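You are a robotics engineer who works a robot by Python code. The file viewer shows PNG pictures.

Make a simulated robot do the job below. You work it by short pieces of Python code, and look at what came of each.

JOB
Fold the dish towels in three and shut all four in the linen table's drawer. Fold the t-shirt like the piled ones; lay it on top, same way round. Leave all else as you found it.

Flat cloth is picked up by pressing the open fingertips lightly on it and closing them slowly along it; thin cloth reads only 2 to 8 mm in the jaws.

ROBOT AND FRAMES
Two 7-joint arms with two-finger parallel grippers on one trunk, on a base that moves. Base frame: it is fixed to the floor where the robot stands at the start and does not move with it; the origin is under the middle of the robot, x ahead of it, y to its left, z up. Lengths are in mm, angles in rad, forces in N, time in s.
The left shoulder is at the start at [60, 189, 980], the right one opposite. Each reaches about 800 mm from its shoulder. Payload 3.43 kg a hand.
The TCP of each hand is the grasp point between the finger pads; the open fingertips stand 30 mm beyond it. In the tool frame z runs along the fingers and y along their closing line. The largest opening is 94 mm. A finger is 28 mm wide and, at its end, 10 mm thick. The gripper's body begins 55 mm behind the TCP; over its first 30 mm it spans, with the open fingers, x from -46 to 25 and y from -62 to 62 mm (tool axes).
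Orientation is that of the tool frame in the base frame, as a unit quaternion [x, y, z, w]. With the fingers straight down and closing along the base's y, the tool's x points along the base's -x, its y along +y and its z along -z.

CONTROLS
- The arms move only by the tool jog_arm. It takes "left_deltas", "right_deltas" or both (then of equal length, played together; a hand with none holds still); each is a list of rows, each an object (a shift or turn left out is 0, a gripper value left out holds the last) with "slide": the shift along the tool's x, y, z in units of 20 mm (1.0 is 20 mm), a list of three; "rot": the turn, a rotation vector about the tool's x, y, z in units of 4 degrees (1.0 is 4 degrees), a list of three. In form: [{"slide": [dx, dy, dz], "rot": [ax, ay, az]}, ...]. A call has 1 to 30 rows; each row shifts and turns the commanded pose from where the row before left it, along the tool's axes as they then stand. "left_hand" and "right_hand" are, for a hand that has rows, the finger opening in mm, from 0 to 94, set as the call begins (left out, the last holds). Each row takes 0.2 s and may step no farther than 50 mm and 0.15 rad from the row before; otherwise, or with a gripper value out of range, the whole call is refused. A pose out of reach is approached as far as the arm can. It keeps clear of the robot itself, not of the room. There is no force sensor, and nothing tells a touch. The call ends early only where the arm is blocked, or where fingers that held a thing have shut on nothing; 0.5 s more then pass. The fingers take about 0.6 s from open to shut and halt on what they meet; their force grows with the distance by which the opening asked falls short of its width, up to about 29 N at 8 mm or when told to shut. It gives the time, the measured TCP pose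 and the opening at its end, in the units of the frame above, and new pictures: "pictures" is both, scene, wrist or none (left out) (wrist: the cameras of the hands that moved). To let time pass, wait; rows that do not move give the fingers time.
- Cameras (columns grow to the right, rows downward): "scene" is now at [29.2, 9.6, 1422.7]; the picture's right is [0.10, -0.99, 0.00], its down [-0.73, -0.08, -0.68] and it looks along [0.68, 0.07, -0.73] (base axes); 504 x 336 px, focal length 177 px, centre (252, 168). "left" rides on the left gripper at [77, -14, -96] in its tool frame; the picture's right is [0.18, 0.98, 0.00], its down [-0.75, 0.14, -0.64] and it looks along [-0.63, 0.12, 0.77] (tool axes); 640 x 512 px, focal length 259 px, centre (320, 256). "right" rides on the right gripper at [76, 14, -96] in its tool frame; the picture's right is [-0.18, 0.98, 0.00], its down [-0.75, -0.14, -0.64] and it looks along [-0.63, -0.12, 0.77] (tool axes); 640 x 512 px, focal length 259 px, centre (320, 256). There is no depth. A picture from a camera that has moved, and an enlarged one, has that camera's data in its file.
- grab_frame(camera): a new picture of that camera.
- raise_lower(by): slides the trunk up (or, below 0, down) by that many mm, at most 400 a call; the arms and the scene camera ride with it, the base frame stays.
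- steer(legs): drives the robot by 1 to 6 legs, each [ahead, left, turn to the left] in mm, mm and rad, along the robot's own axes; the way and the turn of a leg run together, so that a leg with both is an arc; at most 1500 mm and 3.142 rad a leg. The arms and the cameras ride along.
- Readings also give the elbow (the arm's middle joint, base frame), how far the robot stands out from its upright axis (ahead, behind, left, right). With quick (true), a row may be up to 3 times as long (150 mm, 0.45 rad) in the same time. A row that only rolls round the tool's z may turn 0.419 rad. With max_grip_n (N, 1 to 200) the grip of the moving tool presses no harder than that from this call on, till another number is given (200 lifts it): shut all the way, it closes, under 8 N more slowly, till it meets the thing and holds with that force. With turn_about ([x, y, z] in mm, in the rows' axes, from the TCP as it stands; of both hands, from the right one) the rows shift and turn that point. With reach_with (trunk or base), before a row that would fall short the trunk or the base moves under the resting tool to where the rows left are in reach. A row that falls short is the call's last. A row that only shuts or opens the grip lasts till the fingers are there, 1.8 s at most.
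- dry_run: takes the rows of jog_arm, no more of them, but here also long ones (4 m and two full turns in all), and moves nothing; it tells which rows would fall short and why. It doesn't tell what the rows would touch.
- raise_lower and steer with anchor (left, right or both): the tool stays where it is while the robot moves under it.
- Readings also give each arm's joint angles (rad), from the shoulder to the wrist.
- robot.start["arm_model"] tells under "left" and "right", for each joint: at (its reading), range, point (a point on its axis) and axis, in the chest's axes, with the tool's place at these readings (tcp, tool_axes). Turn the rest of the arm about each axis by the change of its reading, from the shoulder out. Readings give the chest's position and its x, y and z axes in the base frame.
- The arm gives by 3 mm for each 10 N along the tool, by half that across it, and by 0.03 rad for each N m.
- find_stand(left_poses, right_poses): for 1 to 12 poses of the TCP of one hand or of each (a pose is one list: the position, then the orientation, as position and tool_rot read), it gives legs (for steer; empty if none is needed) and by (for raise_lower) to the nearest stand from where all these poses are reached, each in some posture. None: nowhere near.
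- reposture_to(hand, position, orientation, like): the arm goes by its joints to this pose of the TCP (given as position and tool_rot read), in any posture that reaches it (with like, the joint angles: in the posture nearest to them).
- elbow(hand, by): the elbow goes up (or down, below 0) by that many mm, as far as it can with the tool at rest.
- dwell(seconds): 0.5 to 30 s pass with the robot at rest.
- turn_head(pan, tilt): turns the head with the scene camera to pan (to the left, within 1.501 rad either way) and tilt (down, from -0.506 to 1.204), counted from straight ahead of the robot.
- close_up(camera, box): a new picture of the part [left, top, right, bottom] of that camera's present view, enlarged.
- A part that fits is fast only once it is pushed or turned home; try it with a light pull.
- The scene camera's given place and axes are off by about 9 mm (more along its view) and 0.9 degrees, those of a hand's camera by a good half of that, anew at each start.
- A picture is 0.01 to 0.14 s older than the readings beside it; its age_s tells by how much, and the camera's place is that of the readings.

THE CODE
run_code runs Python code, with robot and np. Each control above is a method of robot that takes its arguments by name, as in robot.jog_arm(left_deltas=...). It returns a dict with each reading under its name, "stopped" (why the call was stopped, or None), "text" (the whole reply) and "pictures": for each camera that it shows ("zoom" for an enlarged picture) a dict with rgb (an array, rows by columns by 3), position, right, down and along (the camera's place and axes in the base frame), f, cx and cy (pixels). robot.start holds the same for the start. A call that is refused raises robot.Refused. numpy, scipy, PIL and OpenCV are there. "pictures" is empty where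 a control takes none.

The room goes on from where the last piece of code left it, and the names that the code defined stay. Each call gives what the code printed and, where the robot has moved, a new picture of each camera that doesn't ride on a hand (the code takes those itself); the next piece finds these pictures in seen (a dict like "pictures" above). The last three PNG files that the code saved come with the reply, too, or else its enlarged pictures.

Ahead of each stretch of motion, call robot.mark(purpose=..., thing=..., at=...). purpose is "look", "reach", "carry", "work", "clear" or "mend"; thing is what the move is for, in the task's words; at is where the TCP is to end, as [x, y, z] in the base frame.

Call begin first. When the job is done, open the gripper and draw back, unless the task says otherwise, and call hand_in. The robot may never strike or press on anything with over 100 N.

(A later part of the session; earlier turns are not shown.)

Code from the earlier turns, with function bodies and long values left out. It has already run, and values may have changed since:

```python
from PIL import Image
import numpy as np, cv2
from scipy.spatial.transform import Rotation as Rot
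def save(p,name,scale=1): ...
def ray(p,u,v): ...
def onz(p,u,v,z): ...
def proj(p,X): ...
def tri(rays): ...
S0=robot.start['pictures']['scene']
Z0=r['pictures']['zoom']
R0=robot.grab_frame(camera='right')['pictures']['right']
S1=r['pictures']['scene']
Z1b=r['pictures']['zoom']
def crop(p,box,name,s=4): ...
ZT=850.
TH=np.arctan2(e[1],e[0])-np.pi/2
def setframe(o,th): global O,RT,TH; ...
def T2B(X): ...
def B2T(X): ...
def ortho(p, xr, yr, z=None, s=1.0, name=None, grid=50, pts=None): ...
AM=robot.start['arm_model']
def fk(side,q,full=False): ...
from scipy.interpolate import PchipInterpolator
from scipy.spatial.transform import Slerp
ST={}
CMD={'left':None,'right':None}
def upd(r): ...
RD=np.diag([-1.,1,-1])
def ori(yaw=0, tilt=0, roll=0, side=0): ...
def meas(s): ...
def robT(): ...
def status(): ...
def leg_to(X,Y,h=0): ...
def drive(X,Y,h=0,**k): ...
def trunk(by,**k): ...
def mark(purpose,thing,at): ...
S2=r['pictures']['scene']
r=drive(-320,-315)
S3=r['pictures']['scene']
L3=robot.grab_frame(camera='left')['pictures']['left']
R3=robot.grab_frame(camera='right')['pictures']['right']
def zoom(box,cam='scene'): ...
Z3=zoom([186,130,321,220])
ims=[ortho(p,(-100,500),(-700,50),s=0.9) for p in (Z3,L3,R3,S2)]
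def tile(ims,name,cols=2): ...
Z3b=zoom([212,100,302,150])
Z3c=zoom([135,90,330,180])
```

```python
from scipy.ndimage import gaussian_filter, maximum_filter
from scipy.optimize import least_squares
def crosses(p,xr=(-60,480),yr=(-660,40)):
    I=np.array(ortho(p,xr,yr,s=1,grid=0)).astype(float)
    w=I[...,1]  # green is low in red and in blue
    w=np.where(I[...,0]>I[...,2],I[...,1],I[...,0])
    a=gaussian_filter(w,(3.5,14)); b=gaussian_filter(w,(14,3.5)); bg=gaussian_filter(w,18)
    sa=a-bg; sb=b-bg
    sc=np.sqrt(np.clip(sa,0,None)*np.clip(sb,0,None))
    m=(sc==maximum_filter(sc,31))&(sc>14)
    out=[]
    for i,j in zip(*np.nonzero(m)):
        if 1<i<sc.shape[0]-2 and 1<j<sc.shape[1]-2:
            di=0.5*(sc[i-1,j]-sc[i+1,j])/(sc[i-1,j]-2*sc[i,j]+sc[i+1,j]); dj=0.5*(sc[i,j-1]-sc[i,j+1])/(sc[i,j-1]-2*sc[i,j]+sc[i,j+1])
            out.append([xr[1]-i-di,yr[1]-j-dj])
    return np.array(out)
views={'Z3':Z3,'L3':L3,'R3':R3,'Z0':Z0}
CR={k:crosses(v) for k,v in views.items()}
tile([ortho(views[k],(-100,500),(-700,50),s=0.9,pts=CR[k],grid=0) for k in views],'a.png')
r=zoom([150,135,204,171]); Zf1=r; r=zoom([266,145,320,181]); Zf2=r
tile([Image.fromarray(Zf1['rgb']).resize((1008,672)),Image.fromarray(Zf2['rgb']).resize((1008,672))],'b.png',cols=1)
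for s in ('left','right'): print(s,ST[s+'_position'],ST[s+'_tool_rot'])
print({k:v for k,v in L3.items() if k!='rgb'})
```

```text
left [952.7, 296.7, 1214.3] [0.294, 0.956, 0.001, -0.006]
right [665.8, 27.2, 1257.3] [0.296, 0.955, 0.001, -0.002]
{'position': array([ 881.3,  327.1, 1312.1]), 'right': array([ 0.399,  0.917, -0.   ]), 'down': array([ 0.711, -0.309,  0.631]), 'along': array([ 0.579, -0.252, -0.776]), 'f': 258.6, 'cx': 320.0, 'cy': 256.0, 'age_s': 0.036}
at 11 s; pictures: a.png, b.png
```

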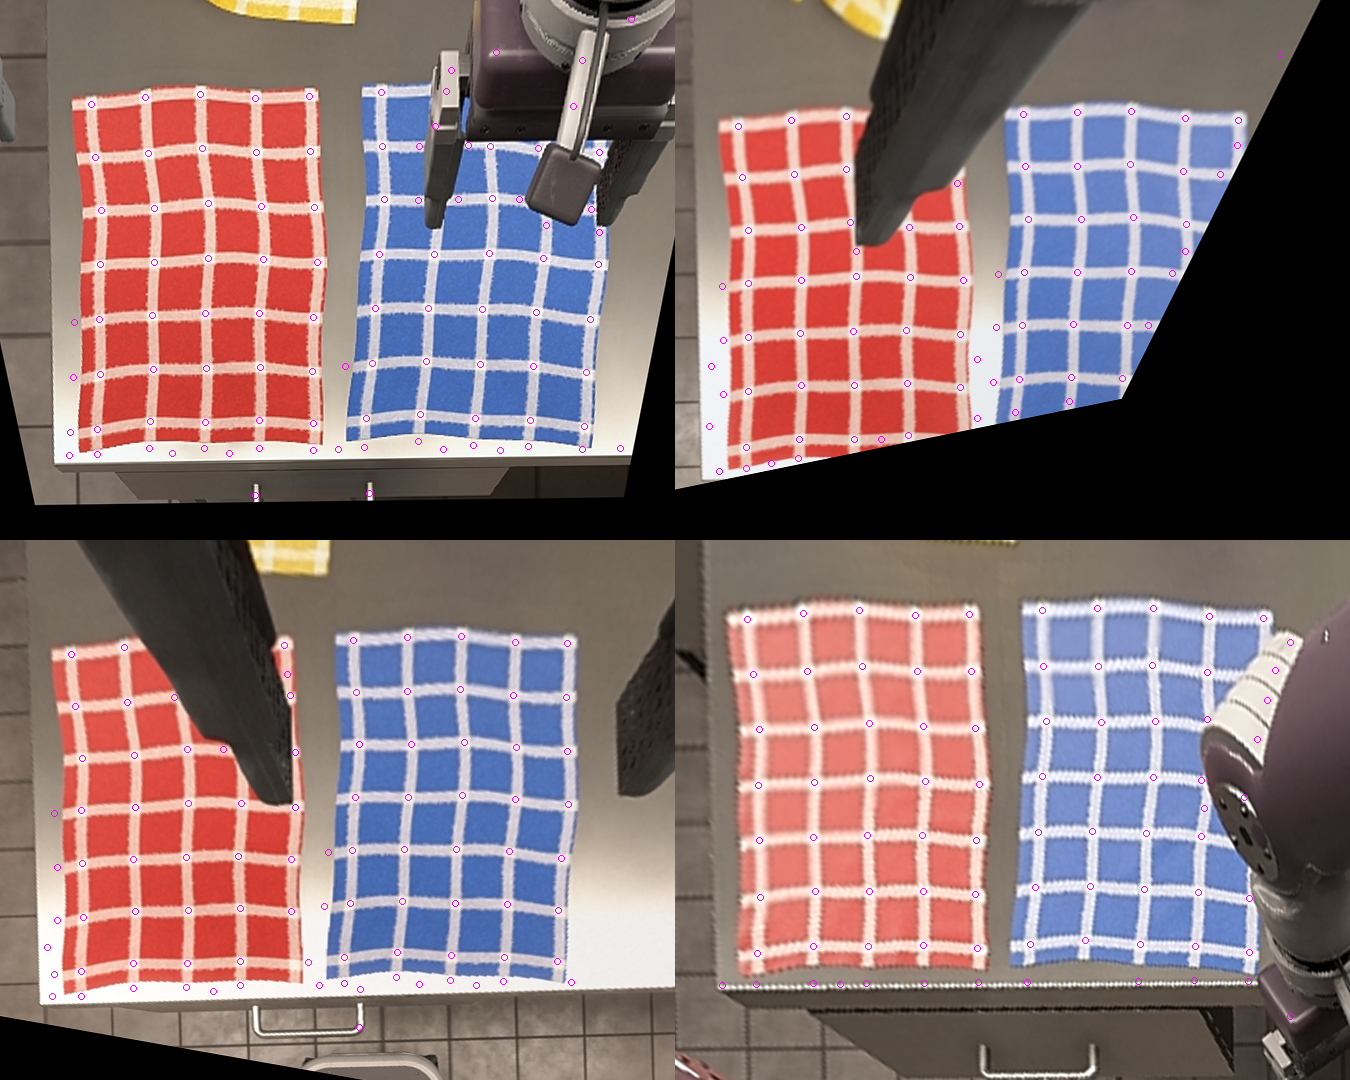

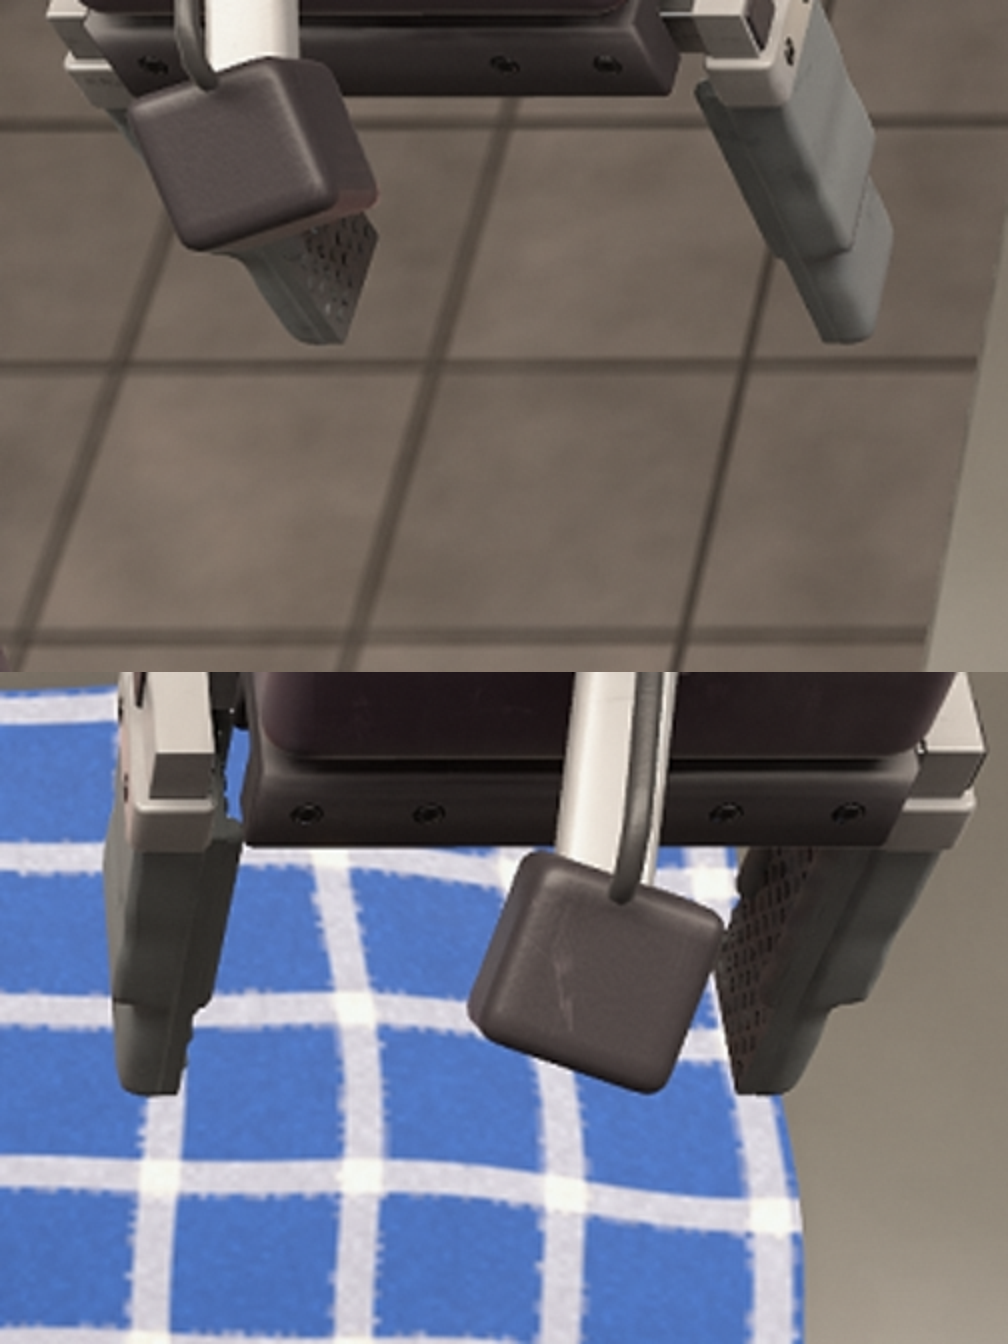

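```python
CAL={'scene':np.zeros(6),'left':np.zeros(6),'right':np.zeros(6)}
def cal(p,cam,c=None):
    c=CAL[cam] if c is None else c
    A=np.array([p['right'],p['down'],p['along']],float).T
    U,_,Vt=np.linalg.svd(A);A=U@Vt
    A2=A@Rot.from_rotvec(c[3:]).as_matrix()
    q=dict(p); q['position']=np.array(p['position'])+A@c[:3]; q['right'],q['down'],q['along']=A2.T
    return q
# interior crossings, named by their place in Z0's top view
def px(x,y,ox,oy): return [500-(y-oy)/0.9,50-(x-ox)/0.9]
ref=[q for q in CR['Z0'] if 70<q[0]<380 and (-250<q[1]<-70 or -500<q[1]<-340)]
anch={'Z0':([px(862,666,675,540),px(813,891,675,540),px(1092,831,675,540),px(1043,666,675,540)]),
      'Z3':([px(202,148,0,0),px(153,369,0,0),px(428,308,0,0),px(382,146,0,0)]),
      'L3':([px(846,169,675,0),px(801,385,675,0),px(1073,324,675,0),px(1025,166,675,0)]),
      'R3':([px(181,697,0,540),px(135,911,0,540),px(404,849,0,540),px(356,692,0,540)])}
obs=[]
for k in views:
    M=np.linalg.lstsq(np.c_[np.array(anch['Z0']),np.ones(4)],np.array(anch[k]),rcond=None)[0]
    for i,q in enumerate(ref):
        g=np.r_[q,1]@M; d=np.linalg.norm(CR[k]-g,axis=1); j=d.argmin()
        if d[j]<5: obs.append((k,i,proj(views[k],T2B([*CR[k][j],ZT]))))
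print(len(ref),{k:sum(o[0]==k for o in obs) for k in views})
camof={'Z3':'scene','Z0':'scene','L3':'left','R3':'right'}
TP={s:(np.array(ST[s+'_position']),Rot.from_quat(ST[s+'_tool_rot']).as_matrix()) for s in('left','right')}
gob=[(L3,'left','left',n,uv) for n,uv in zip(['-b','-a','a','b','-t','t'],[(158.5,312.5),(248,323),(441.5,344.5),(512.5,352.5),(236,173),(415,206)])]
gob+=[(R3,'right','right',n,uv) for n,uv in zip(['-b','-a','a','b','-t','t'],[(168,357),(225,351),(377,334),(447,326),(236,223),(398,193)])]
gob+=[(Zf2,'scene','right',n,(u/2,(v-672)/2)) for n,(u,v) in zip(['b','a','-a','-b','t','-t'],[(307,814),(429,814),(725,814),(849,814),(181,1093),(738,1093)])]
gob+=[(Zf1,'scene','left',n,(u/2,v/2)) for n,(u,v) in zip(['b','-a','-b','t','-t'],[(152,65),(505,65),(607,65),(343,343),(825,338)])]
def res(x):
    c={'scene':x[0:6],'left':x[6:12],'right':x[12:18]}; zt=x[18]; od=x[19:22]; g=x[22:28]; to={'left':x[28:31],'right':x[31:34]}
    P=x[34:].reshape(-1,2); out=[]
    V={k:cal(views[k],camof[k],c[camof[k]]) for k in views}
    for k,i,uv in obs:
        X=T2B([*P[i],zt])
        if k=='Z0': X=Rot.from_euler('z',od[2]).apply(X)+[od[0],od[1],0]
        if k=='L3': X=X-to['left']
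        if k=='R3': X=X-to['right']
        out+=list((proj(V[k],X)-uv)/0.7)
    for p,cam,s,n,uv in gob:
        sg=-1 if n[0]=='-' else 1
        pt={'a':[g[0],sg*g[1],g[3]],'b':[g[0],sg*g[2],g[3]],'t':[g[4],sg*47,g[5]]}[n[-1]]
        X=TP[s][0]+TP[s][1]@np.array(pt)+(to[s] if cam=='scene' else 0)
        out+=list((proj(cal(p,cam,c[cam]),X)-uv)/(3 if n[-1]=='t' else 1.2))
    out+=list(x[0:3]/6)+list(x[3:6]/0.011)+list(x[6:9]/3.5)+list(x[9:12]/0.006)+list(x[12:15]/3.5)+list(x[15:18]/0.006)
    out+=list(od/np.array([6,6,0.008]))+[(g[5]-29)/1,(g[4]-12)/2]+list(x[28:34]/2.)
    return np.array(out)
x0=np.r_[np.zeros(18),850,0,0,0,25,25,45,-60,12,29,np.zeros(6),np.array(ref).ravel()]
sol=least_squares(res,x0,loss='soft_l1',x_scale='jac'); x=sol.x
print('rms',np.sqrt(np.mean(res(x)**2)))
print('scene',x[0:3],np.degrees(x[3:6]));print('left',x[6:9],np.degrees(x[9:12]));print('right',x[12:15],np.degrees(x[15:18]))
print('zt',x[18],'od',x[19:22],'g',x[22:28],'to',x[28:34])
cov=np.linalg.inv(sol.jac.T@sol.jac); print('sd',np.sqrt(np.diag(cov))[:34])
print(res(x)[2*len(obs):2*len(obs)+2*len(gob)])
```

```text
30 {'Z3': 28, 'L3': 29, 'R3': 27, 'Z0': 30}
rms 0.466144910762343
scene [-15.399  -3.233   3.566] [-0.622 -0.8   -0.076]
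left [-1.118  3.861  5.668] [-0.439 -0.353 -0.11 ]
right [  1.786  -1.778 -10.634] [ 0.129 -0.142  0.441]
zt 848.7254785166515 od [-3.127  0.703  0.   ] g [ 23.47   21.501  39.257 -63.147  12.631  29.061] to [ 0.404 -0.399  0.29  -1.297 -0.152 -0.241]
sd [2.214 2.62  3.464 0.003 0.003 0.003 0.457 1.588 1.976 0.003 0.003 0.002 0.499 1.592 2.013 0.003 0.003 0.003 3.558 3.779 2.871 0.003 1.982 0.188 0.27  1.579
 1.817 0.978 1.731 1.684 1.588 1.926 1.593 1.574]
[-0.291  0.009  0.421 -0.208  0.043  0.107 -0.265  0.11   0.219 -0.188  0.171 -0.615 -0.045 -0.043 -0.138 -0.248  0.226 -0.029  0.104  0.246 -0.074 -0.279
 -0.65   0.512 -0.181 -0.437 -0.026 -0.209  0.358  0.344 -0.13   0.573  0.267 -0.696 -0.532 -0.172  0.446  0.091 -0.334 -0.147  0.006 -0.217  0.266 -0.293
 -1.047  0.506]
at 11 s; pictures: none, as the robot has not moved
```

```python
CAL={'scene':x[0:6].copy(),'left':x[6:12].copy(),'right':x[12:18].copy()}
ZT=848.
def zoom(box,cam='scene'):
    return cal(robot.close_up(camera=cam,box=[float(b) for b in box])['pictures']['zoom'],cam)
def grab(cam): return cal(robot.grab_frame(camera=cam)['pictures'][cam],cam)
cZ3=cal(Z3,'scene');cR3=cal(R3,'right');cL3=cal(L3,'left');cS3=cal(S3,'scene');cS1=cal(S1,'scene');cS2=cal(S2,'scene')
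a=onz(cR3,598,20.5,ZT);b=onz(cR3,0,163,ZT); a2=onz(cS3,192,210,ZT); b2=onz(cS1,405,198,ZT); b3=onz(cS3,380,212,ZT)
print(a,b,a2,b2,b3)
for bb in(b,b2,b3):
    e=(a-bb)[:2]; print(np.arctan2(e[1],e[0])-np.pi/2)
e=(a-b)[:2]
setframe(a,np.arctan2(e[1],e[0])-np.pi/2)
status()
Zd=zoom([200,195,305,240]); save(Zd,'c.png',2)
Rd=zoom([320,0,460,100],'right'); save(Rd,'b.png',1.5)
tile([ortho(p,(-100,500),(-700,50),s=0.9) for p in (cZ3,cL3,cR3,cal(Z0,'scene'))],'a.png')
```

```text
[879.933 394.709 848.   ] [ 286.052 -484.626  848.   ] [882.199 395.203 848.   ] [ -58.753 -990.734  848.   ] [ 355.158 -370.662  848.   ]
-0.5940069336618042
-0.5954887732224535
-0.6010286728559104
t 10.8 robot [-314.14  -325.724   -0.001] chest z 1279.3
  left [ 115.157  -40.494 1214.3  ] z-axis [-0.012 -0.002 -1.   ] y-axis [ 0.003  1.    -0.002] w 94.1 q [0.262, 0.251, 0.215, 1.766, -0.002, 0.92, -0.258]
  right [  28.237 -424.404 1257.3  ] z-axis [-0.004  0.001 -1.   ] y-axis [0.007 1.    0.001] w 94.1 q [-0.314, 0.021, 0.065, 2.112, 0.002, 0.946, 0.316]
at 11 s; pictures: c.png, b.png, a.png
```

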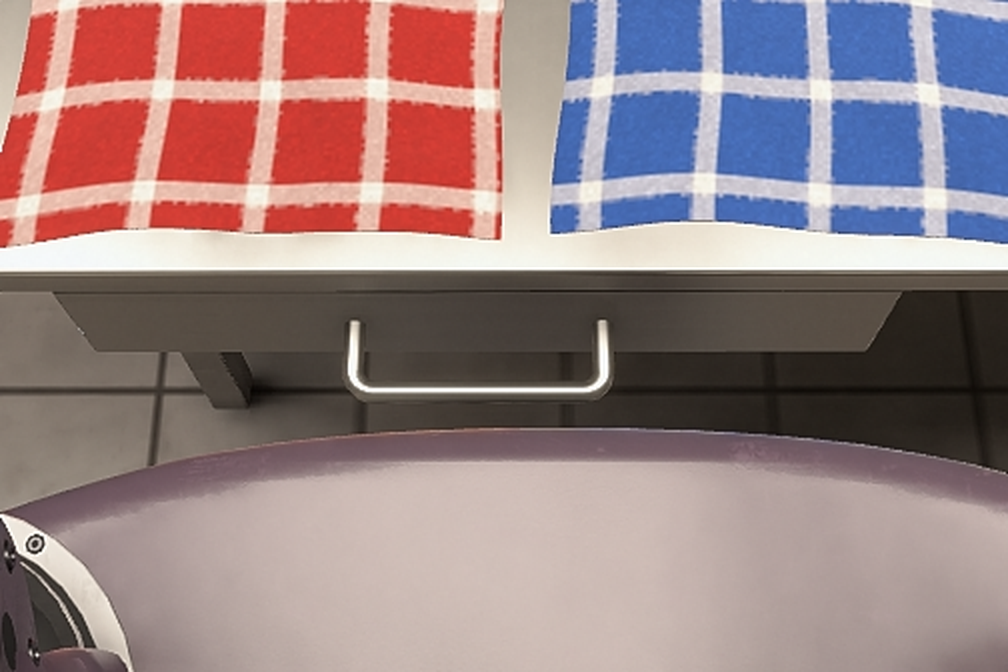

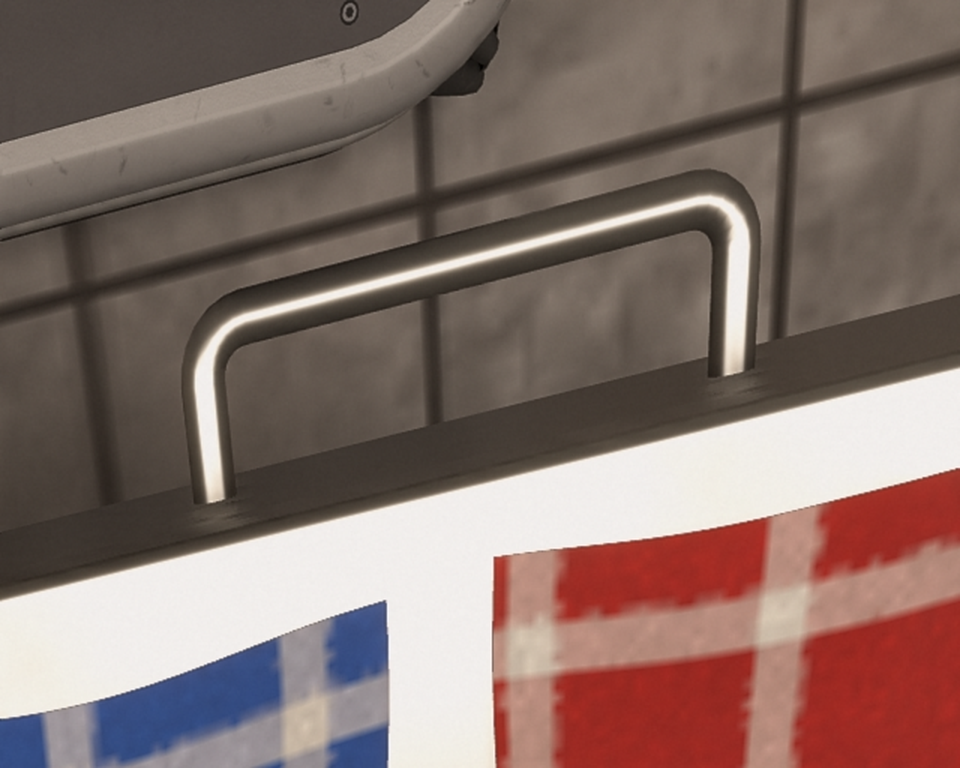

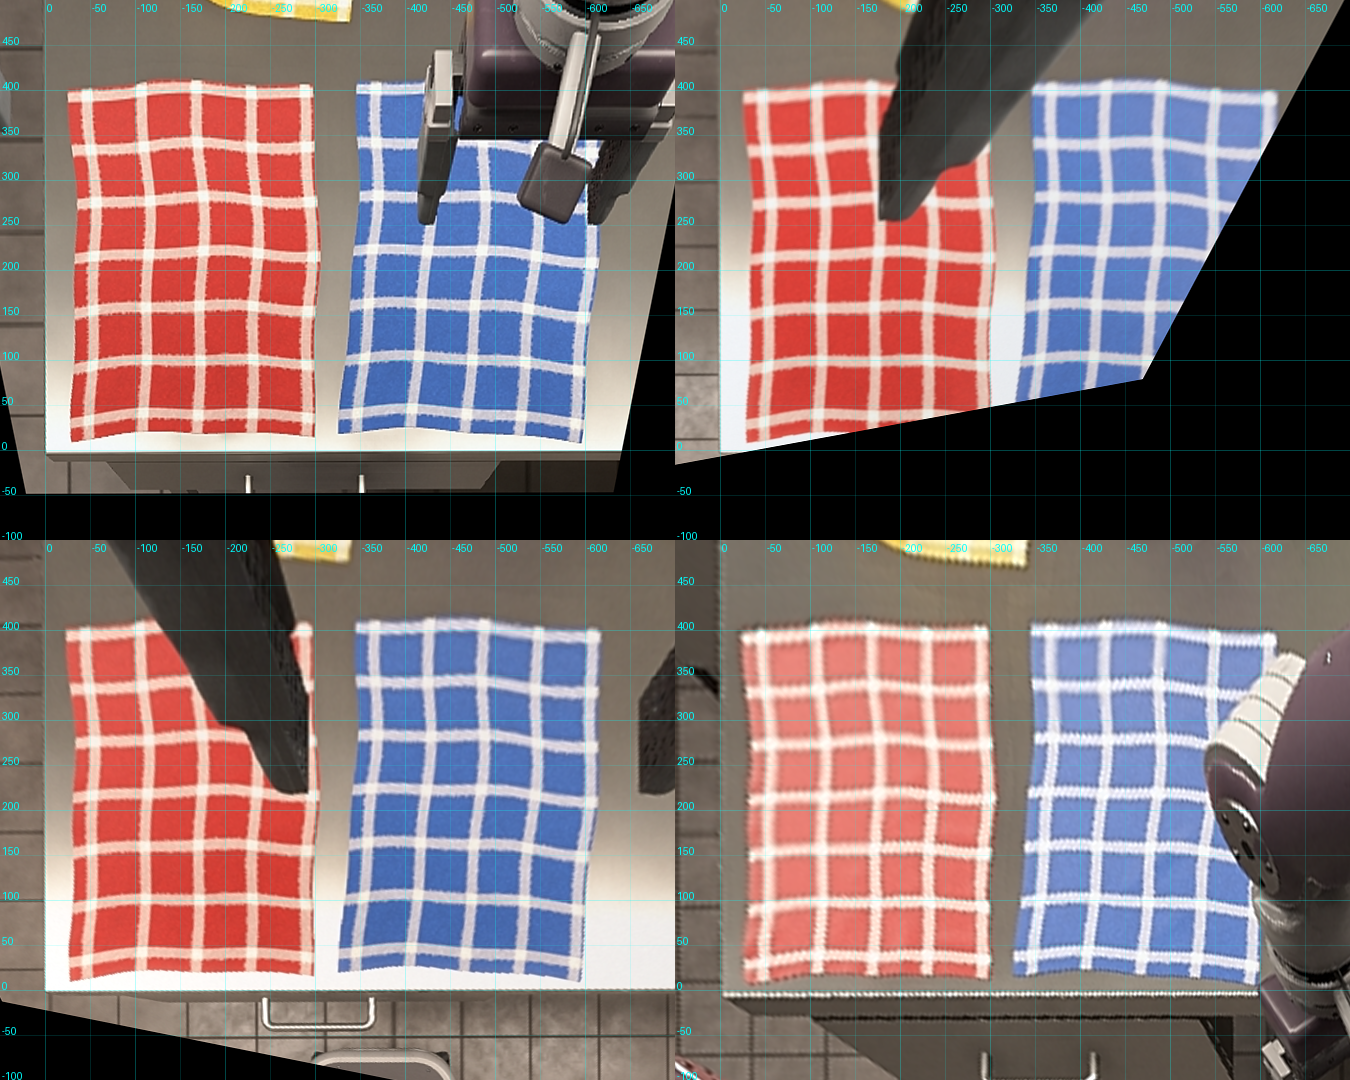

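```python
def T(rays):
    X,e=tri(rays); return B2T(X),np.round(e,1)
print('handle root L',T([ray(Zd,355/2,321/2),ray(Rd,732/1.5,376/1.5)]))
print('handle root R',T([ray(Zd,602/2,321/2),ray(Rd,213/1.5,502/1.5)]))
print('handle corner L',T([ray(Zd,360/2,387/2),ray(Rd,725/1.5,208/1.5)]))
print('handle corner R',T([ray(Zd,598/2,387/2),ray(Rd,220/1.5,332/1.5)]))
def onX(p,u,v,X):
    o,d=ray(p,u,v); o=B2T(o); d=d@RT; return o+d*(X-o[0])/d[0]
for uv in [(52,292),(97,350),(868,350),(903,292)]: print(onX(Zd,uv[0]/2,uv[1]/2,0),onX(Zd,uv[0]/2,uv[1]/2,8))
cZ0=cal(Z0,'scene')
for uv in [(40+163/4,90+315/4),(40+188/4,90+443/4),(40+697/4,90+757/4),(40+715/4,90+632/4)]: print(onX(cZ0,*uv,0),onX(cZ0,*uv,8))

def cur(s): return CMD[s] if CMD[s] is not None else meas(s)
def path(W,v=200.,w=32.,n=None,ease=True):
    # W: {side:[(pos,R),...]} way points in the table frame, same count for both hands
    sides=list(W); P={s:[cur(s)]+[(np.array(p,float),R) for p,R in W[s]] for s in sides}
    K=len(P[sides[0]]); vv=np.broadcast_to(v,K-1)
    dt=[max(max(np.linalg.norm(P[s][k+1][0]-P[s][k][0])/vv[k],np.degrees(Rot.from_matrix(P[s][k][1].T@P[s][k+1][1]).magnitude())/w) for s in sides)+1e-3 for k in range(K-1)]
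    t=np.r_[0,np.cumsum(dt)]
    N=n or max(1,int(np.ceil(t[-1]/0.2))+(1 if ease and t[-1]>0.5 else 0))
    while True:
        wt=np.ones(N)
        if ease and N>3: wt[0]=wt[-1]=0.5
        tt=np.cumsum(wt)/wt.sum()*t[-1]; tt[-1]=t[-1]
        out={};ok=True
        for s in sides:
            pos=np.array([p for p,_ in P[s]])
            pp=(PchipInterpolator(t,pos)(tt) if K>2 else pos[0]+np.outer(tt/t[-1],pos[1]-pos[0]))
            RR=Slerp(t,Rot.from_matrix([R for _,R in P[s]]))(tt).as_matrix()
            out[s]=list(zip(pp,RR)); a=[P[s][0]]+out[s]
            for k in range(N):
                if np.linalg.norm(a[k+1][0]-a[k][0])>49.5 or Rot.from_matrix(a[k][1].T@a[k+1][1]).magnitude()>0.148: ok=False
        if ok: return out
        N+=1
def rows_of(start,seq):
    p,R=start;rows=[]
    for q,Q in seq:
        rows.append({'slide':[float(a) for a in R.T@(q-p)/20],'rot':[float(a) for a in np.degrees(Rot.from_matrix(R.T@Q).as_rotvec())/4]}); p,R=q,Q
    return rows
def play(seq,hand=None,dry=False,quiet=False,**kw):
    hand=hand or {}; N=len(next(iter(seq.values()))); r=None
    if dry:
        idx=np.unique(np.linspace(0,N-1,min(N,30)).round().astype(int))
        a={s+'_deltas':rows_of(cur(s),[seq[s][i] for i in idx]) for s in seq}
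        r=robot.dry_run(**a); print('dry',N,'rows:',r['text']); return r
    nch=int(np.ceil(N/30)); cuts=np.linspace(0,N,nch+1).round().astype(int)
    for i,j in zip(cuts[:-1],cuts[1:]):
        a={s+'_deltas':rows_of(cur(s),seq[s][i:j]) for s in seq}
        for s in hand: a[s+'_hand']=float(hand[s])
        r=upd(robot.jog_arm(**a,**kw))
        for s in seq: CMD[s]=seq[s][j-1]
        if r['stopped']:
            print(r['text'])
            for s in seq: CMD[s]=None
            raise RuntimeError('stopped: '+str(r['stopped']))
    if not quiet:
        for s in seq:
            p,R=meas(s); print(f"t={ST['time']} {s} at",p,'err',p-CMD[s][0],'rot err',np.round(np.degrees(Rot.from_matrix(R@CMD[s][1].T).as_rotvec()),1),'w',ST[s+'_width'])
    return r
def go(L=None,R=None,lh=None,rh=None,v=200.,w=32.,n=None,dry=False,ease=True,**kw):
    W={};hand={}
    if L is not None: W['left']=L
    if R is not None: W['right']=R
    if lh is not None: hand['left']=lh
    if rh is not None: hand['right']=rh
    return play(path(W,v,w,n,ease),hand,dry,**kw)
def grip(lh=None,rh=None,n=1,**kw):
    seq={};hand={}
    for s,h in(('left',lh),('right',rh)):
        if h is not None: seq[s]=[cur(s)]*n; hand[s]=h
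    return play(seq,hand,**kw)
def tip(X,Y,h,yaw=0,tilt=0,roll=0,side=0):
    # TCP pose that puts the middle of the fingertips' end at (X,Y), their lowest edge h over the table
    R=ori(yaw,tilt,roll,side); low=abs(R[2,0])*12
    return (np.array([X,Y,ZT+h+low])-30*R[:,2],R)
from scipy.optimize import minimize
def ik(s,pose,rob=None,cz=None,q0=None,margin=0.03):
    rob=robT() if rob is None else rob; cz=ST['chest position'][2] if cz is None else cz
    Rr=Rot.from_euler('z',rob[2] if len(rob)>2 else 0).as_matrix(); p=Rr.T@(pose[0]-np.array([rob[0],rob[1],cz]))-np.array([3,0,0]); R=Rr.T@pose[1]
    rg=np.array(AM[s]['range']); lo=rg[:,0]+margin;hi=rg[:,1]-margin
    q0=np.clip(np.array(ST[s+'_joint angles']) if q0 is None else np.array(q0),lo+1e-3,hi-1e-3)
    def f(q):
        P,Q=fk(s,q); return np.r_[P-p,200*Rot.from_matrix(Q@R.T).as_rotvec(),0.05*(q-q0)]
    so=least_squares(f,q0,bounds=(lo,hi),max_nfev=80); return so.x,float(np.linalg.norm(f(so.x)[:6]))
for rx in(-314,-250,-200,-160):
    print(rx,[(t,round(ik('left',tip(390,-50,0,tilt=t),rob=(rx,-160,0))[1])) for t in(0,10,20,30,40)],[(t,round(ik('left',tip(30,-50,0,tilt=t),rob=(rx,-160,0))[1])) for t in(-20,0,30)],[(t,round(ik('left',tip(270,-50,0,tilt=t),rob=(rx,-160,0))[1])) for t in(-40,-30,-20,-10)])
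```

```text
handle root L (array([  -0.241, -215.915,  757.405]), array([0.4, 0.4]))
handle root R (array([   0.396, -355.537,  755.429]), array([0., 0.]))
handle corner L (array([ -36.108, -219.871,  755.936]), array([1.1, 1.1]))
handle corner R (array([ -37.017, -350.919,  760.72 ]), array([1.5, 1.5]))
[  0.    -56.233 806.821] [  8.    -49.156 781.597]
[  0.    -57.194 696.2  ] [  8.    -50.145 667.876]
[   0.    -514.887  700.481] [   8.    -520.665  672.277]
[   0.    -514.526  810.133] [   8.    -520.294  785.002]
[  0.    -56.135 811.689] [  8.    -44.446 801.834]
[  0.    -54.361 695.431] [  8.    -42.643 683.7  ]
[   0.    -516.149  700.446] [   8.    -511.884  688.796]
[   0.    -515.097  813.027] [   8.    -510.815  803.194]
-314 [(0, 60), (10, 33), (20, 8), (30, 0), (40, 0)] [(-20, 0), (0, 0), (30, 0)] [(-40, 116), (-30, 83), (-20, 51), (-10, 18)]
-250 [(0, 18), (10, 0), (20, 0), (30, 0), (40, 0)] [(-20, 0), (0, 0), (30, 0)] [(-40, 86), (-30, 53), (-20, 20), (-10, 0)]
-200 [(0, 0), (10, 0), (20, 0), (30, 0), (40, 0)] [(-20, 0), (0, 0), (30, 0)] [(-40, 64), (-30, 31), (-20, 0), (-10, 0)]
-160 [(0, 0), (10, 0), (20, 0), (30, 0), (40, 0)] [(-20, 0), (0, 0), (30, 0)] [(-40, 47), (-30, 14), (-20, 0), (-10, 0)]
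at 11 s; pictures: none, as the robot has not moved
```

```python
mark('reach','red dish towel, far corners',[385,-52,920])
r=drive(-240,-165); status()
Lp=tip(390,-53,35,tilt=12); Rp=tip(396,-270,35,tilt=12)
go(L=[Lp],R=[Rp],dry=True)
go(L=[Lp],R=[Rp],lh=34,rh=34,v=220)
status()
Lc=grab('left');Rc=grab('right'); Zs=zoom([192,125,312,205])
tile([Image.fromarray(Lc['rgb']),Image.fromarray(Rc['rgb'])],'a.png')
tile([ortho(p,(250,450),(-320,0),s=2,grid=10 and 50) for p in (Lc,Rc,Zs,cZ3)],'b.png')
save(Zs,'c.png',2)
```

```text
t 12.8 robot [-236.338 -164.696   -0.001] chest z 1279.2
  left [ 188.729  122.866 1214.2  ] z-axis [-0.011 -0.004 -1.   ] y-axis [ 0.001  1.    -0.004] w 94.1 q [0.262, 0.251, 0.215, 1.766, -0.002, 0.92, -0.258]
  right [ 102.42  -261.234 1257.3  ] z-axis [-0.004 -0.001 -1.   ] y-axis [ 0.005  1.    -0.001] w 94.1 q [-0.314, 0.021, 0.065, 2.112, 0.002, 0.946, 0.316]
dry 13 rows: every row is in reach
t=16.4 left at [381.832 -54.064 915.8  ] err [-1.931 -1.064  0.961] rot err [ 0.3 -0.  -0.1] w 33.5
t=16.4 right at [ 388.881 -271.94   916.   ] err [-0.881 -1.94   1.161] rot err [0.1 0.2 0. ] w 33.8
t 16.4 robot [-236.504 -164.808   -0.001] chest z 1279.4
  left [381.832 -54.064 915.8  ] z-axis [ 0.208  0.005 -0.978] y-axis [0.001 1.    0.006] w 33.5 q [-0.152, 1.293, 0.209, 0.922, -0.077, 0.508, 0.215]
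  right [ 388.881 -271.94   916.   ] z-axis [ 0.205  0.002 -0.979] y-axis [-0.     1.     0.002] w 33.8 q [-0.157, 1.372, 0.087, 0.939, -0.059, 0.536, 0.202]
at 16 s; pictures: scene, a.png, b.png, c.png
```

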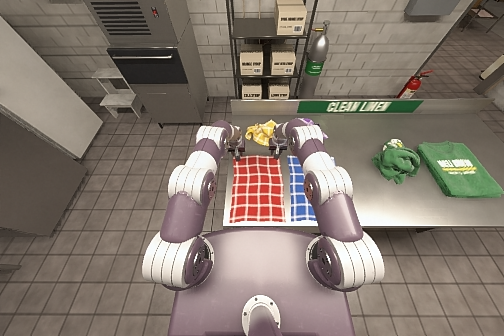

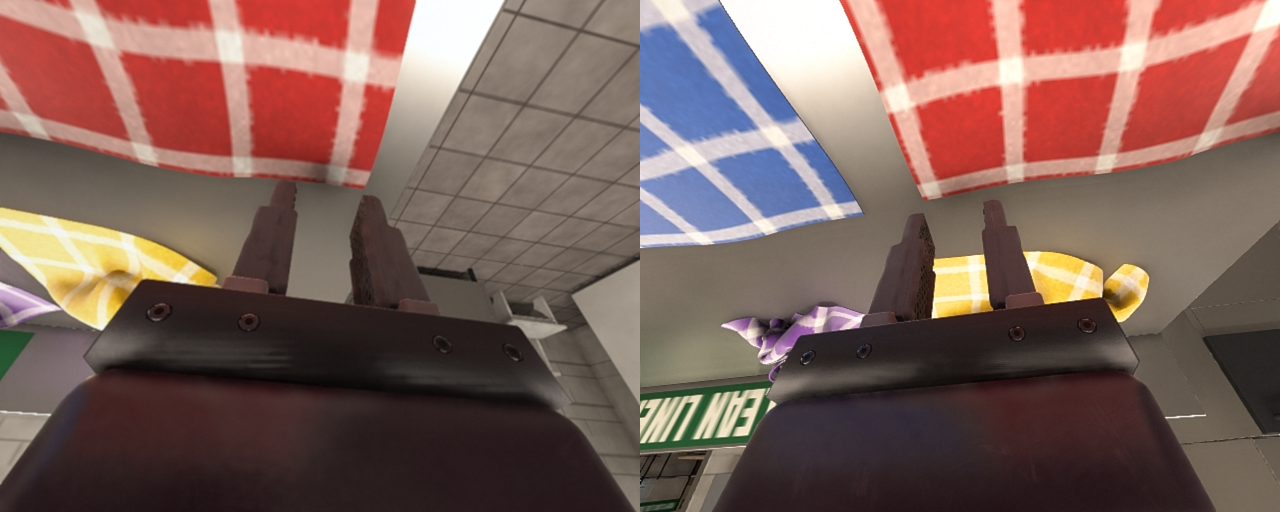

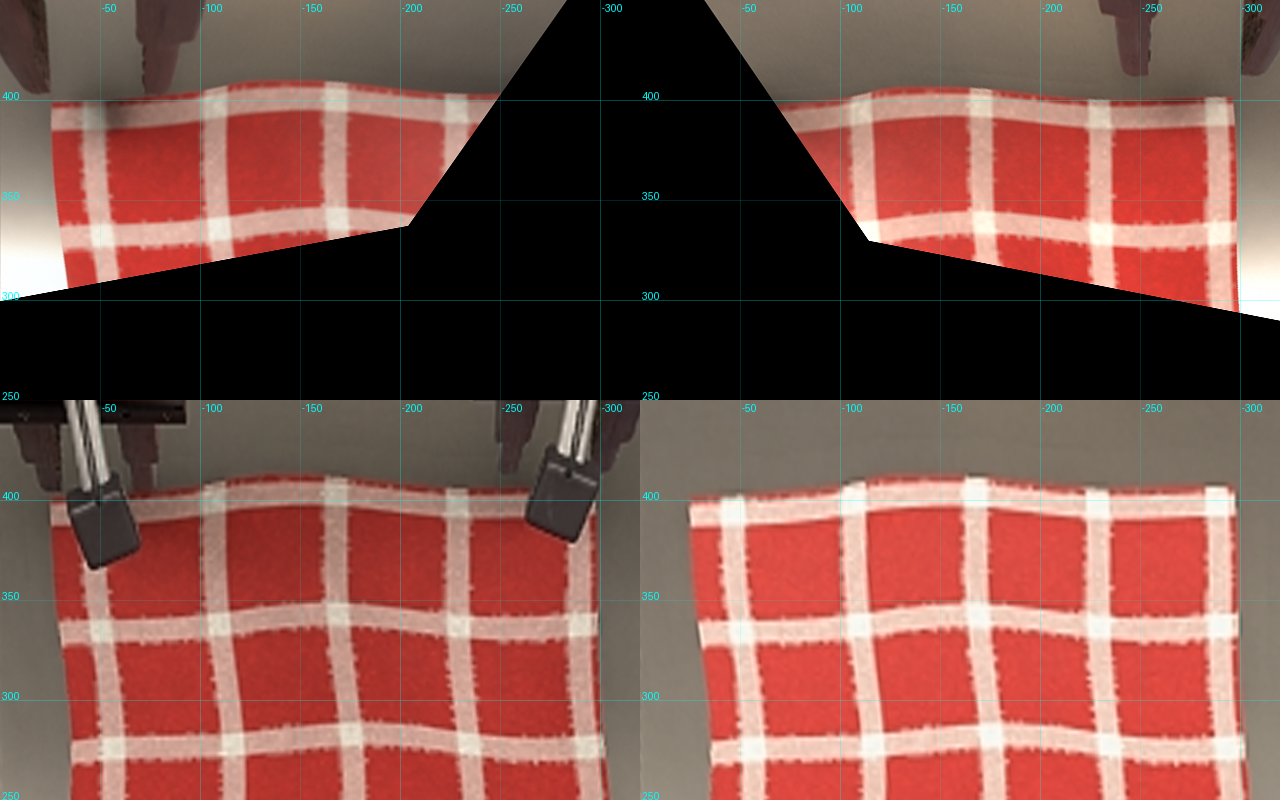

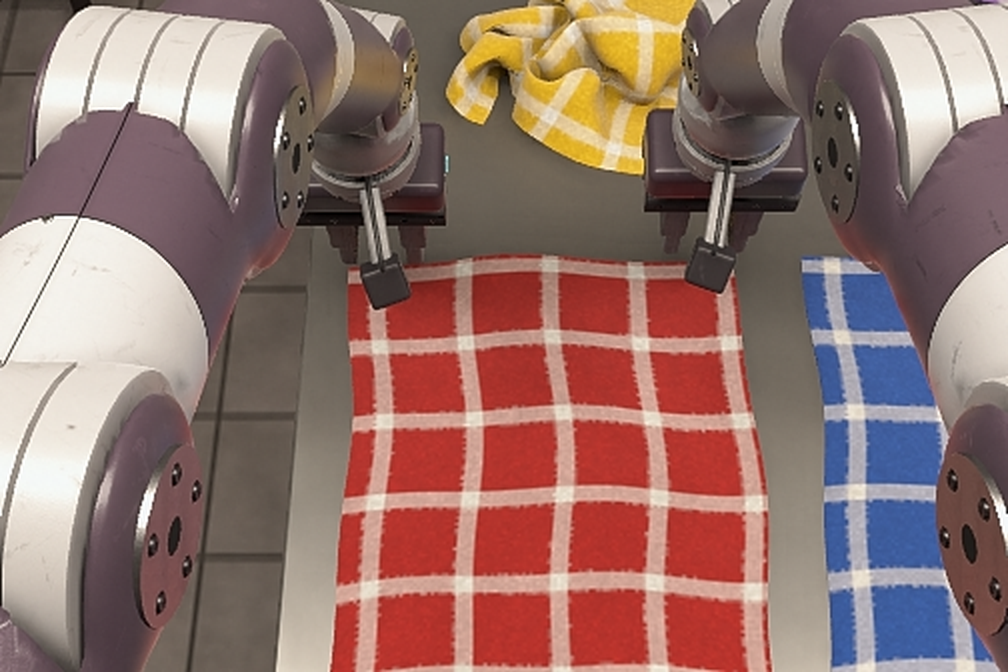

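```python
Zpile0=zoom([365,125,504,218]); save(Zpile0,'b.png',2)
Lp=tip(391,-53,-3,tilt=12); Rp=tip(393,-267.5,-3,tilt=12)
go(L=[Lp],R=[Rp],v=70)
Lc=grab('left');Rc=grab('right')
def both(name='a.png',box=None):
    global Lc,Rc
    Lc=grab('left') if box is None else zoom(box,'left'); Rc=grab('right') if box is None else zoom(box,'right')
    tile([Image.fromarray(Lc['rgb']).rotate(180),Image.fromarray(Rc['rgb']).rotate(180)],name)
both(box=[200,100,440,292])
status()
```

```text
t=17.5 left at [383.803 -54.302 880.8  ] err [-0.96  -1.302  3.961] rot err [ 0.3 -0.  -0.1] w 33.5
t=17.5 right at [ 385.259 -269.077  878.5  ] err [-1.504 -1.577  1.661] rot err [0.  0.1 0. ] w 33.8
t 17.5 robot [-236.421 -164.752   -0.001] chest z 1279.5
  left [383.803 -54.302 880.8  ] z-axis [ 0.208  0.005 -0.978] y-axis [0.001 1.    0.006] w 33.5 q [-0.152, 1.426, 0.178, 0.813, -0.077, 0.513, 0.215]
  right [ 385.259 -269.077  878.5  ] z-axis [ 0.206  0.001 -0.979] y-axis [-0.     1.     0.001] w 33.8 q [-0.162, 1.489, 0.077, 0.845, -0.063, 0.524, 0.211]
at 18 s; pictures: scene, b.png, a.png
```

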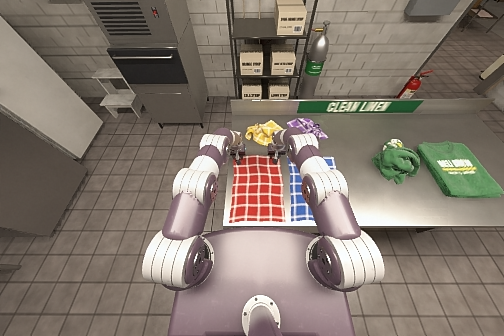

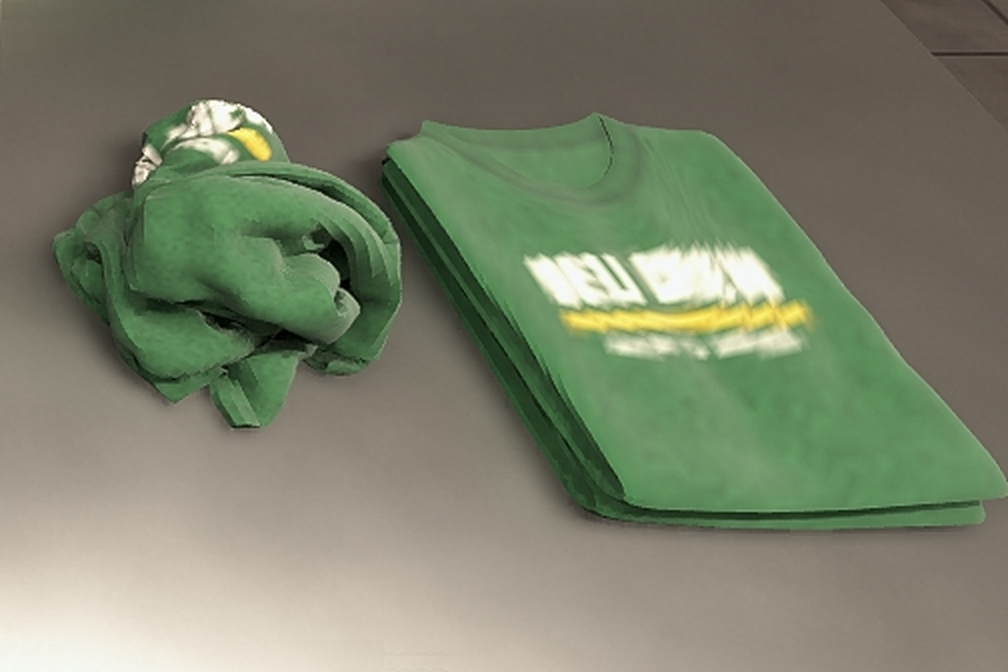

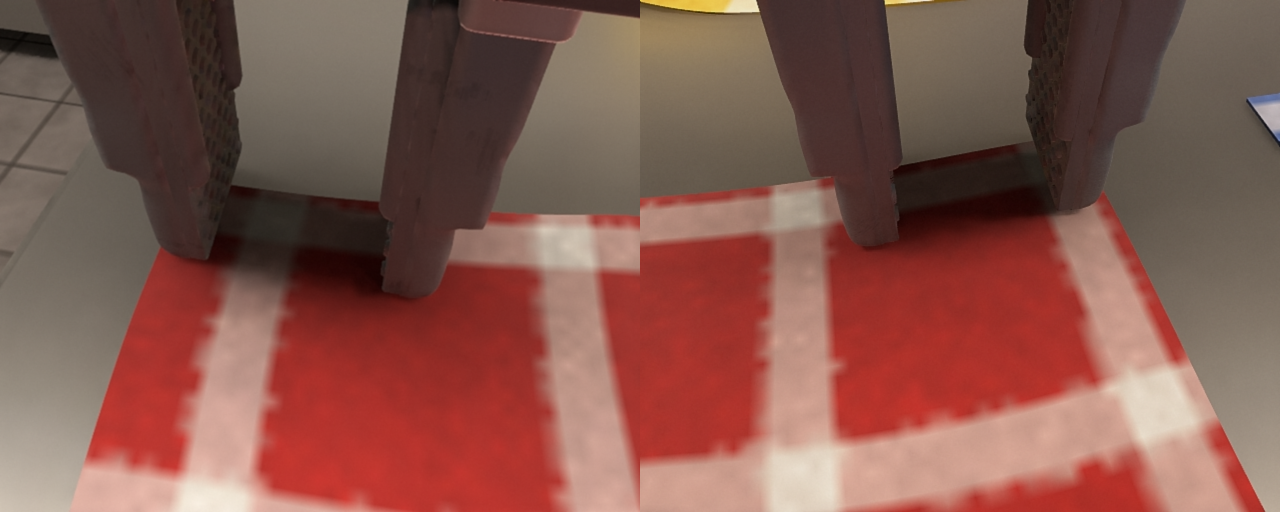

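```python
mark('work','red dish towel, pinch far corners',[385,-68,878])
def sh(pose,dx=0,dy=0,dz=0): return (pose[0]+np.array([dx,dy,dz],float),pose[1])
a=cur('left');b=cur('right')
seq={'left':[sh(a,0,-14*k,1) for k in(.3,.65,1,1)],'right':[sh(b,0,14*k,-1.5) for k in(.3,.65,1,1)]}
play(seq,{'left':0,'right':0},max_grip_n=7)
both(box=[200,100,440,292])
Zs=zoom([212,135,302,195]); save(Zs,'c.png',2)
```

```text
t=18.8 left at [383.305 -68.394 880.9  ] err [-1.458 -1.394  3.061] rot err [ 0.2 -0.3  0. ] w 15.9
t=18.8 right at [ 386.225 -254.427  877.5  ] err [-0.538 -0.927  2.161] rot err [-0.1 -0.2 -0.1] w 16.1
at 19 s; pictures: scene, a.png, c.png
```

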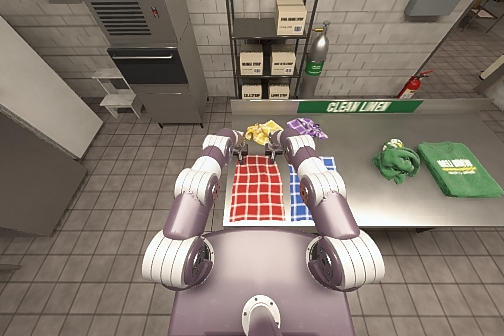

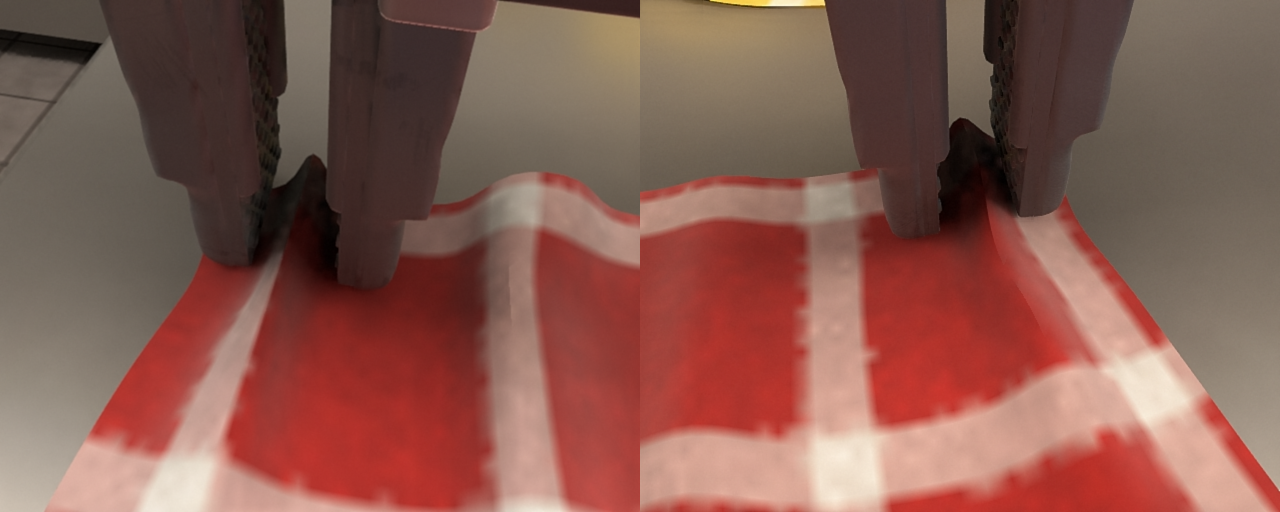

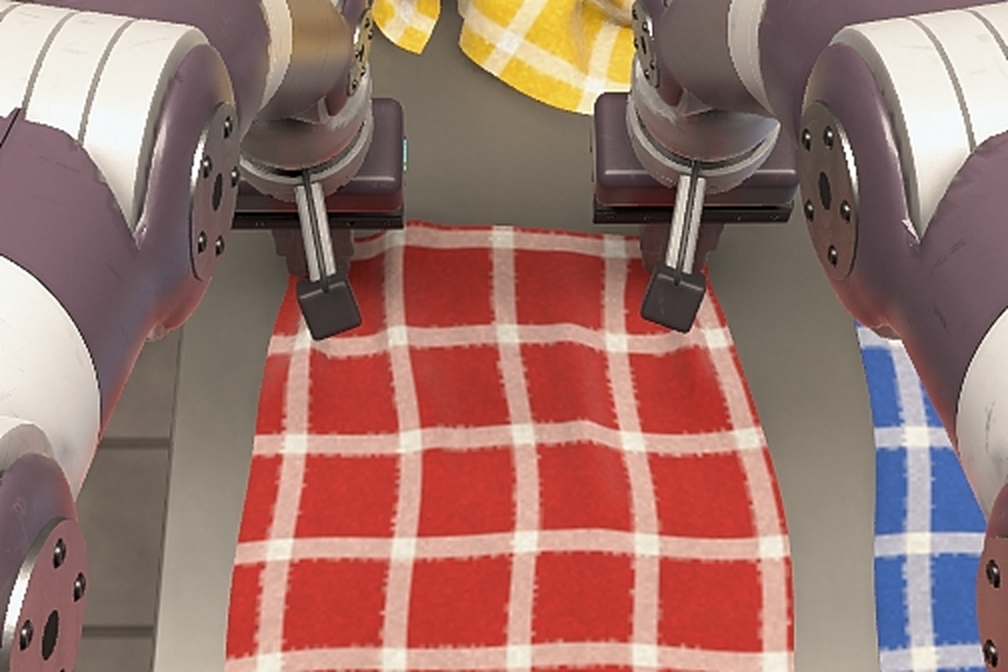

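```python
grip(0,0,max_grip_n=20)
both(box=[200,100,440,292])
```

```text
t=19.6 left at [383.361 -68.477 880.9  ] err [-1.402 -1.477  3.061] rot err [ 0.2 -0.1 -0.1] w 2.3
t=19.6 right at [ 386.198 -254.566  877.4  ] err [-0.565 -1.066  2.061] rot err [-0.1 -0.  -0.2] w 2.3
at 20 s; pictures: scene, a.png
```

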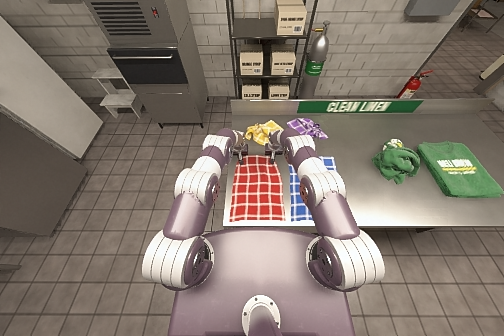

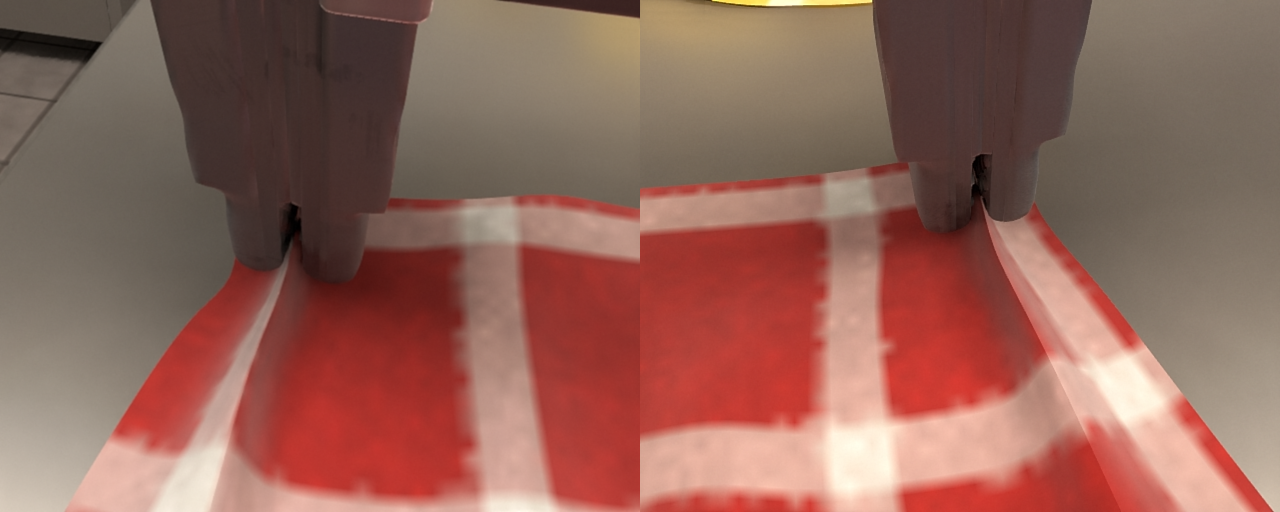

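```python
mark('work','red dish towel, first fold',[175,-68,900])
arc=[(378,32,14),(338,72,22),(280,90,32),(226,68,40),(192,28,45)]
L=[tip(x,-67,h,tilt=t) for x,h,t in arc]; R=[tip(x+3,-255,h-2,tilt=t) for x,h,t in arc]
go(L=L,R=R,dry=True)
go(L=L,R=R,v=130)
both()
Zs=zoom([200,145,314,221]); save(Zs,'c.png',2)
ortho(Zs,(-20,420),(-360,30),s=2,name='b.png')
```

```text
dry 8 rows: left hand would fall short: row 7, 8 (row 7: joint 3, 7 at its end (1 is at the shoulder); short by 18.0 mm and 0.035 rad; another posture of the arm reaches the last pose; with reach_with the robot looks for a place from which the rows are in reach)
right hand would fall short: row 7, 8 (row 7: joint 3, 7 at its end (1 is at the shoulder); short by 17.0 mm and 0.035 rad; another posture of the arm reaches the last pose; with reach_with the robot looks for a place from which the rows are in reach)
t=22.6 left at [192.85  -69.233 939.   ] err [22.063 -2.233 33.302] rot err [0.7 3.8 0.2] w 2.6
t=22.6 right at [ 195.882 -255.431  935.2  ] err [22.095 -0.431 31.502] rot err [-0.4  3.6 -0.1] w 2.6
at 23 s; pictures: scene, a.png, c.png, b.png
```

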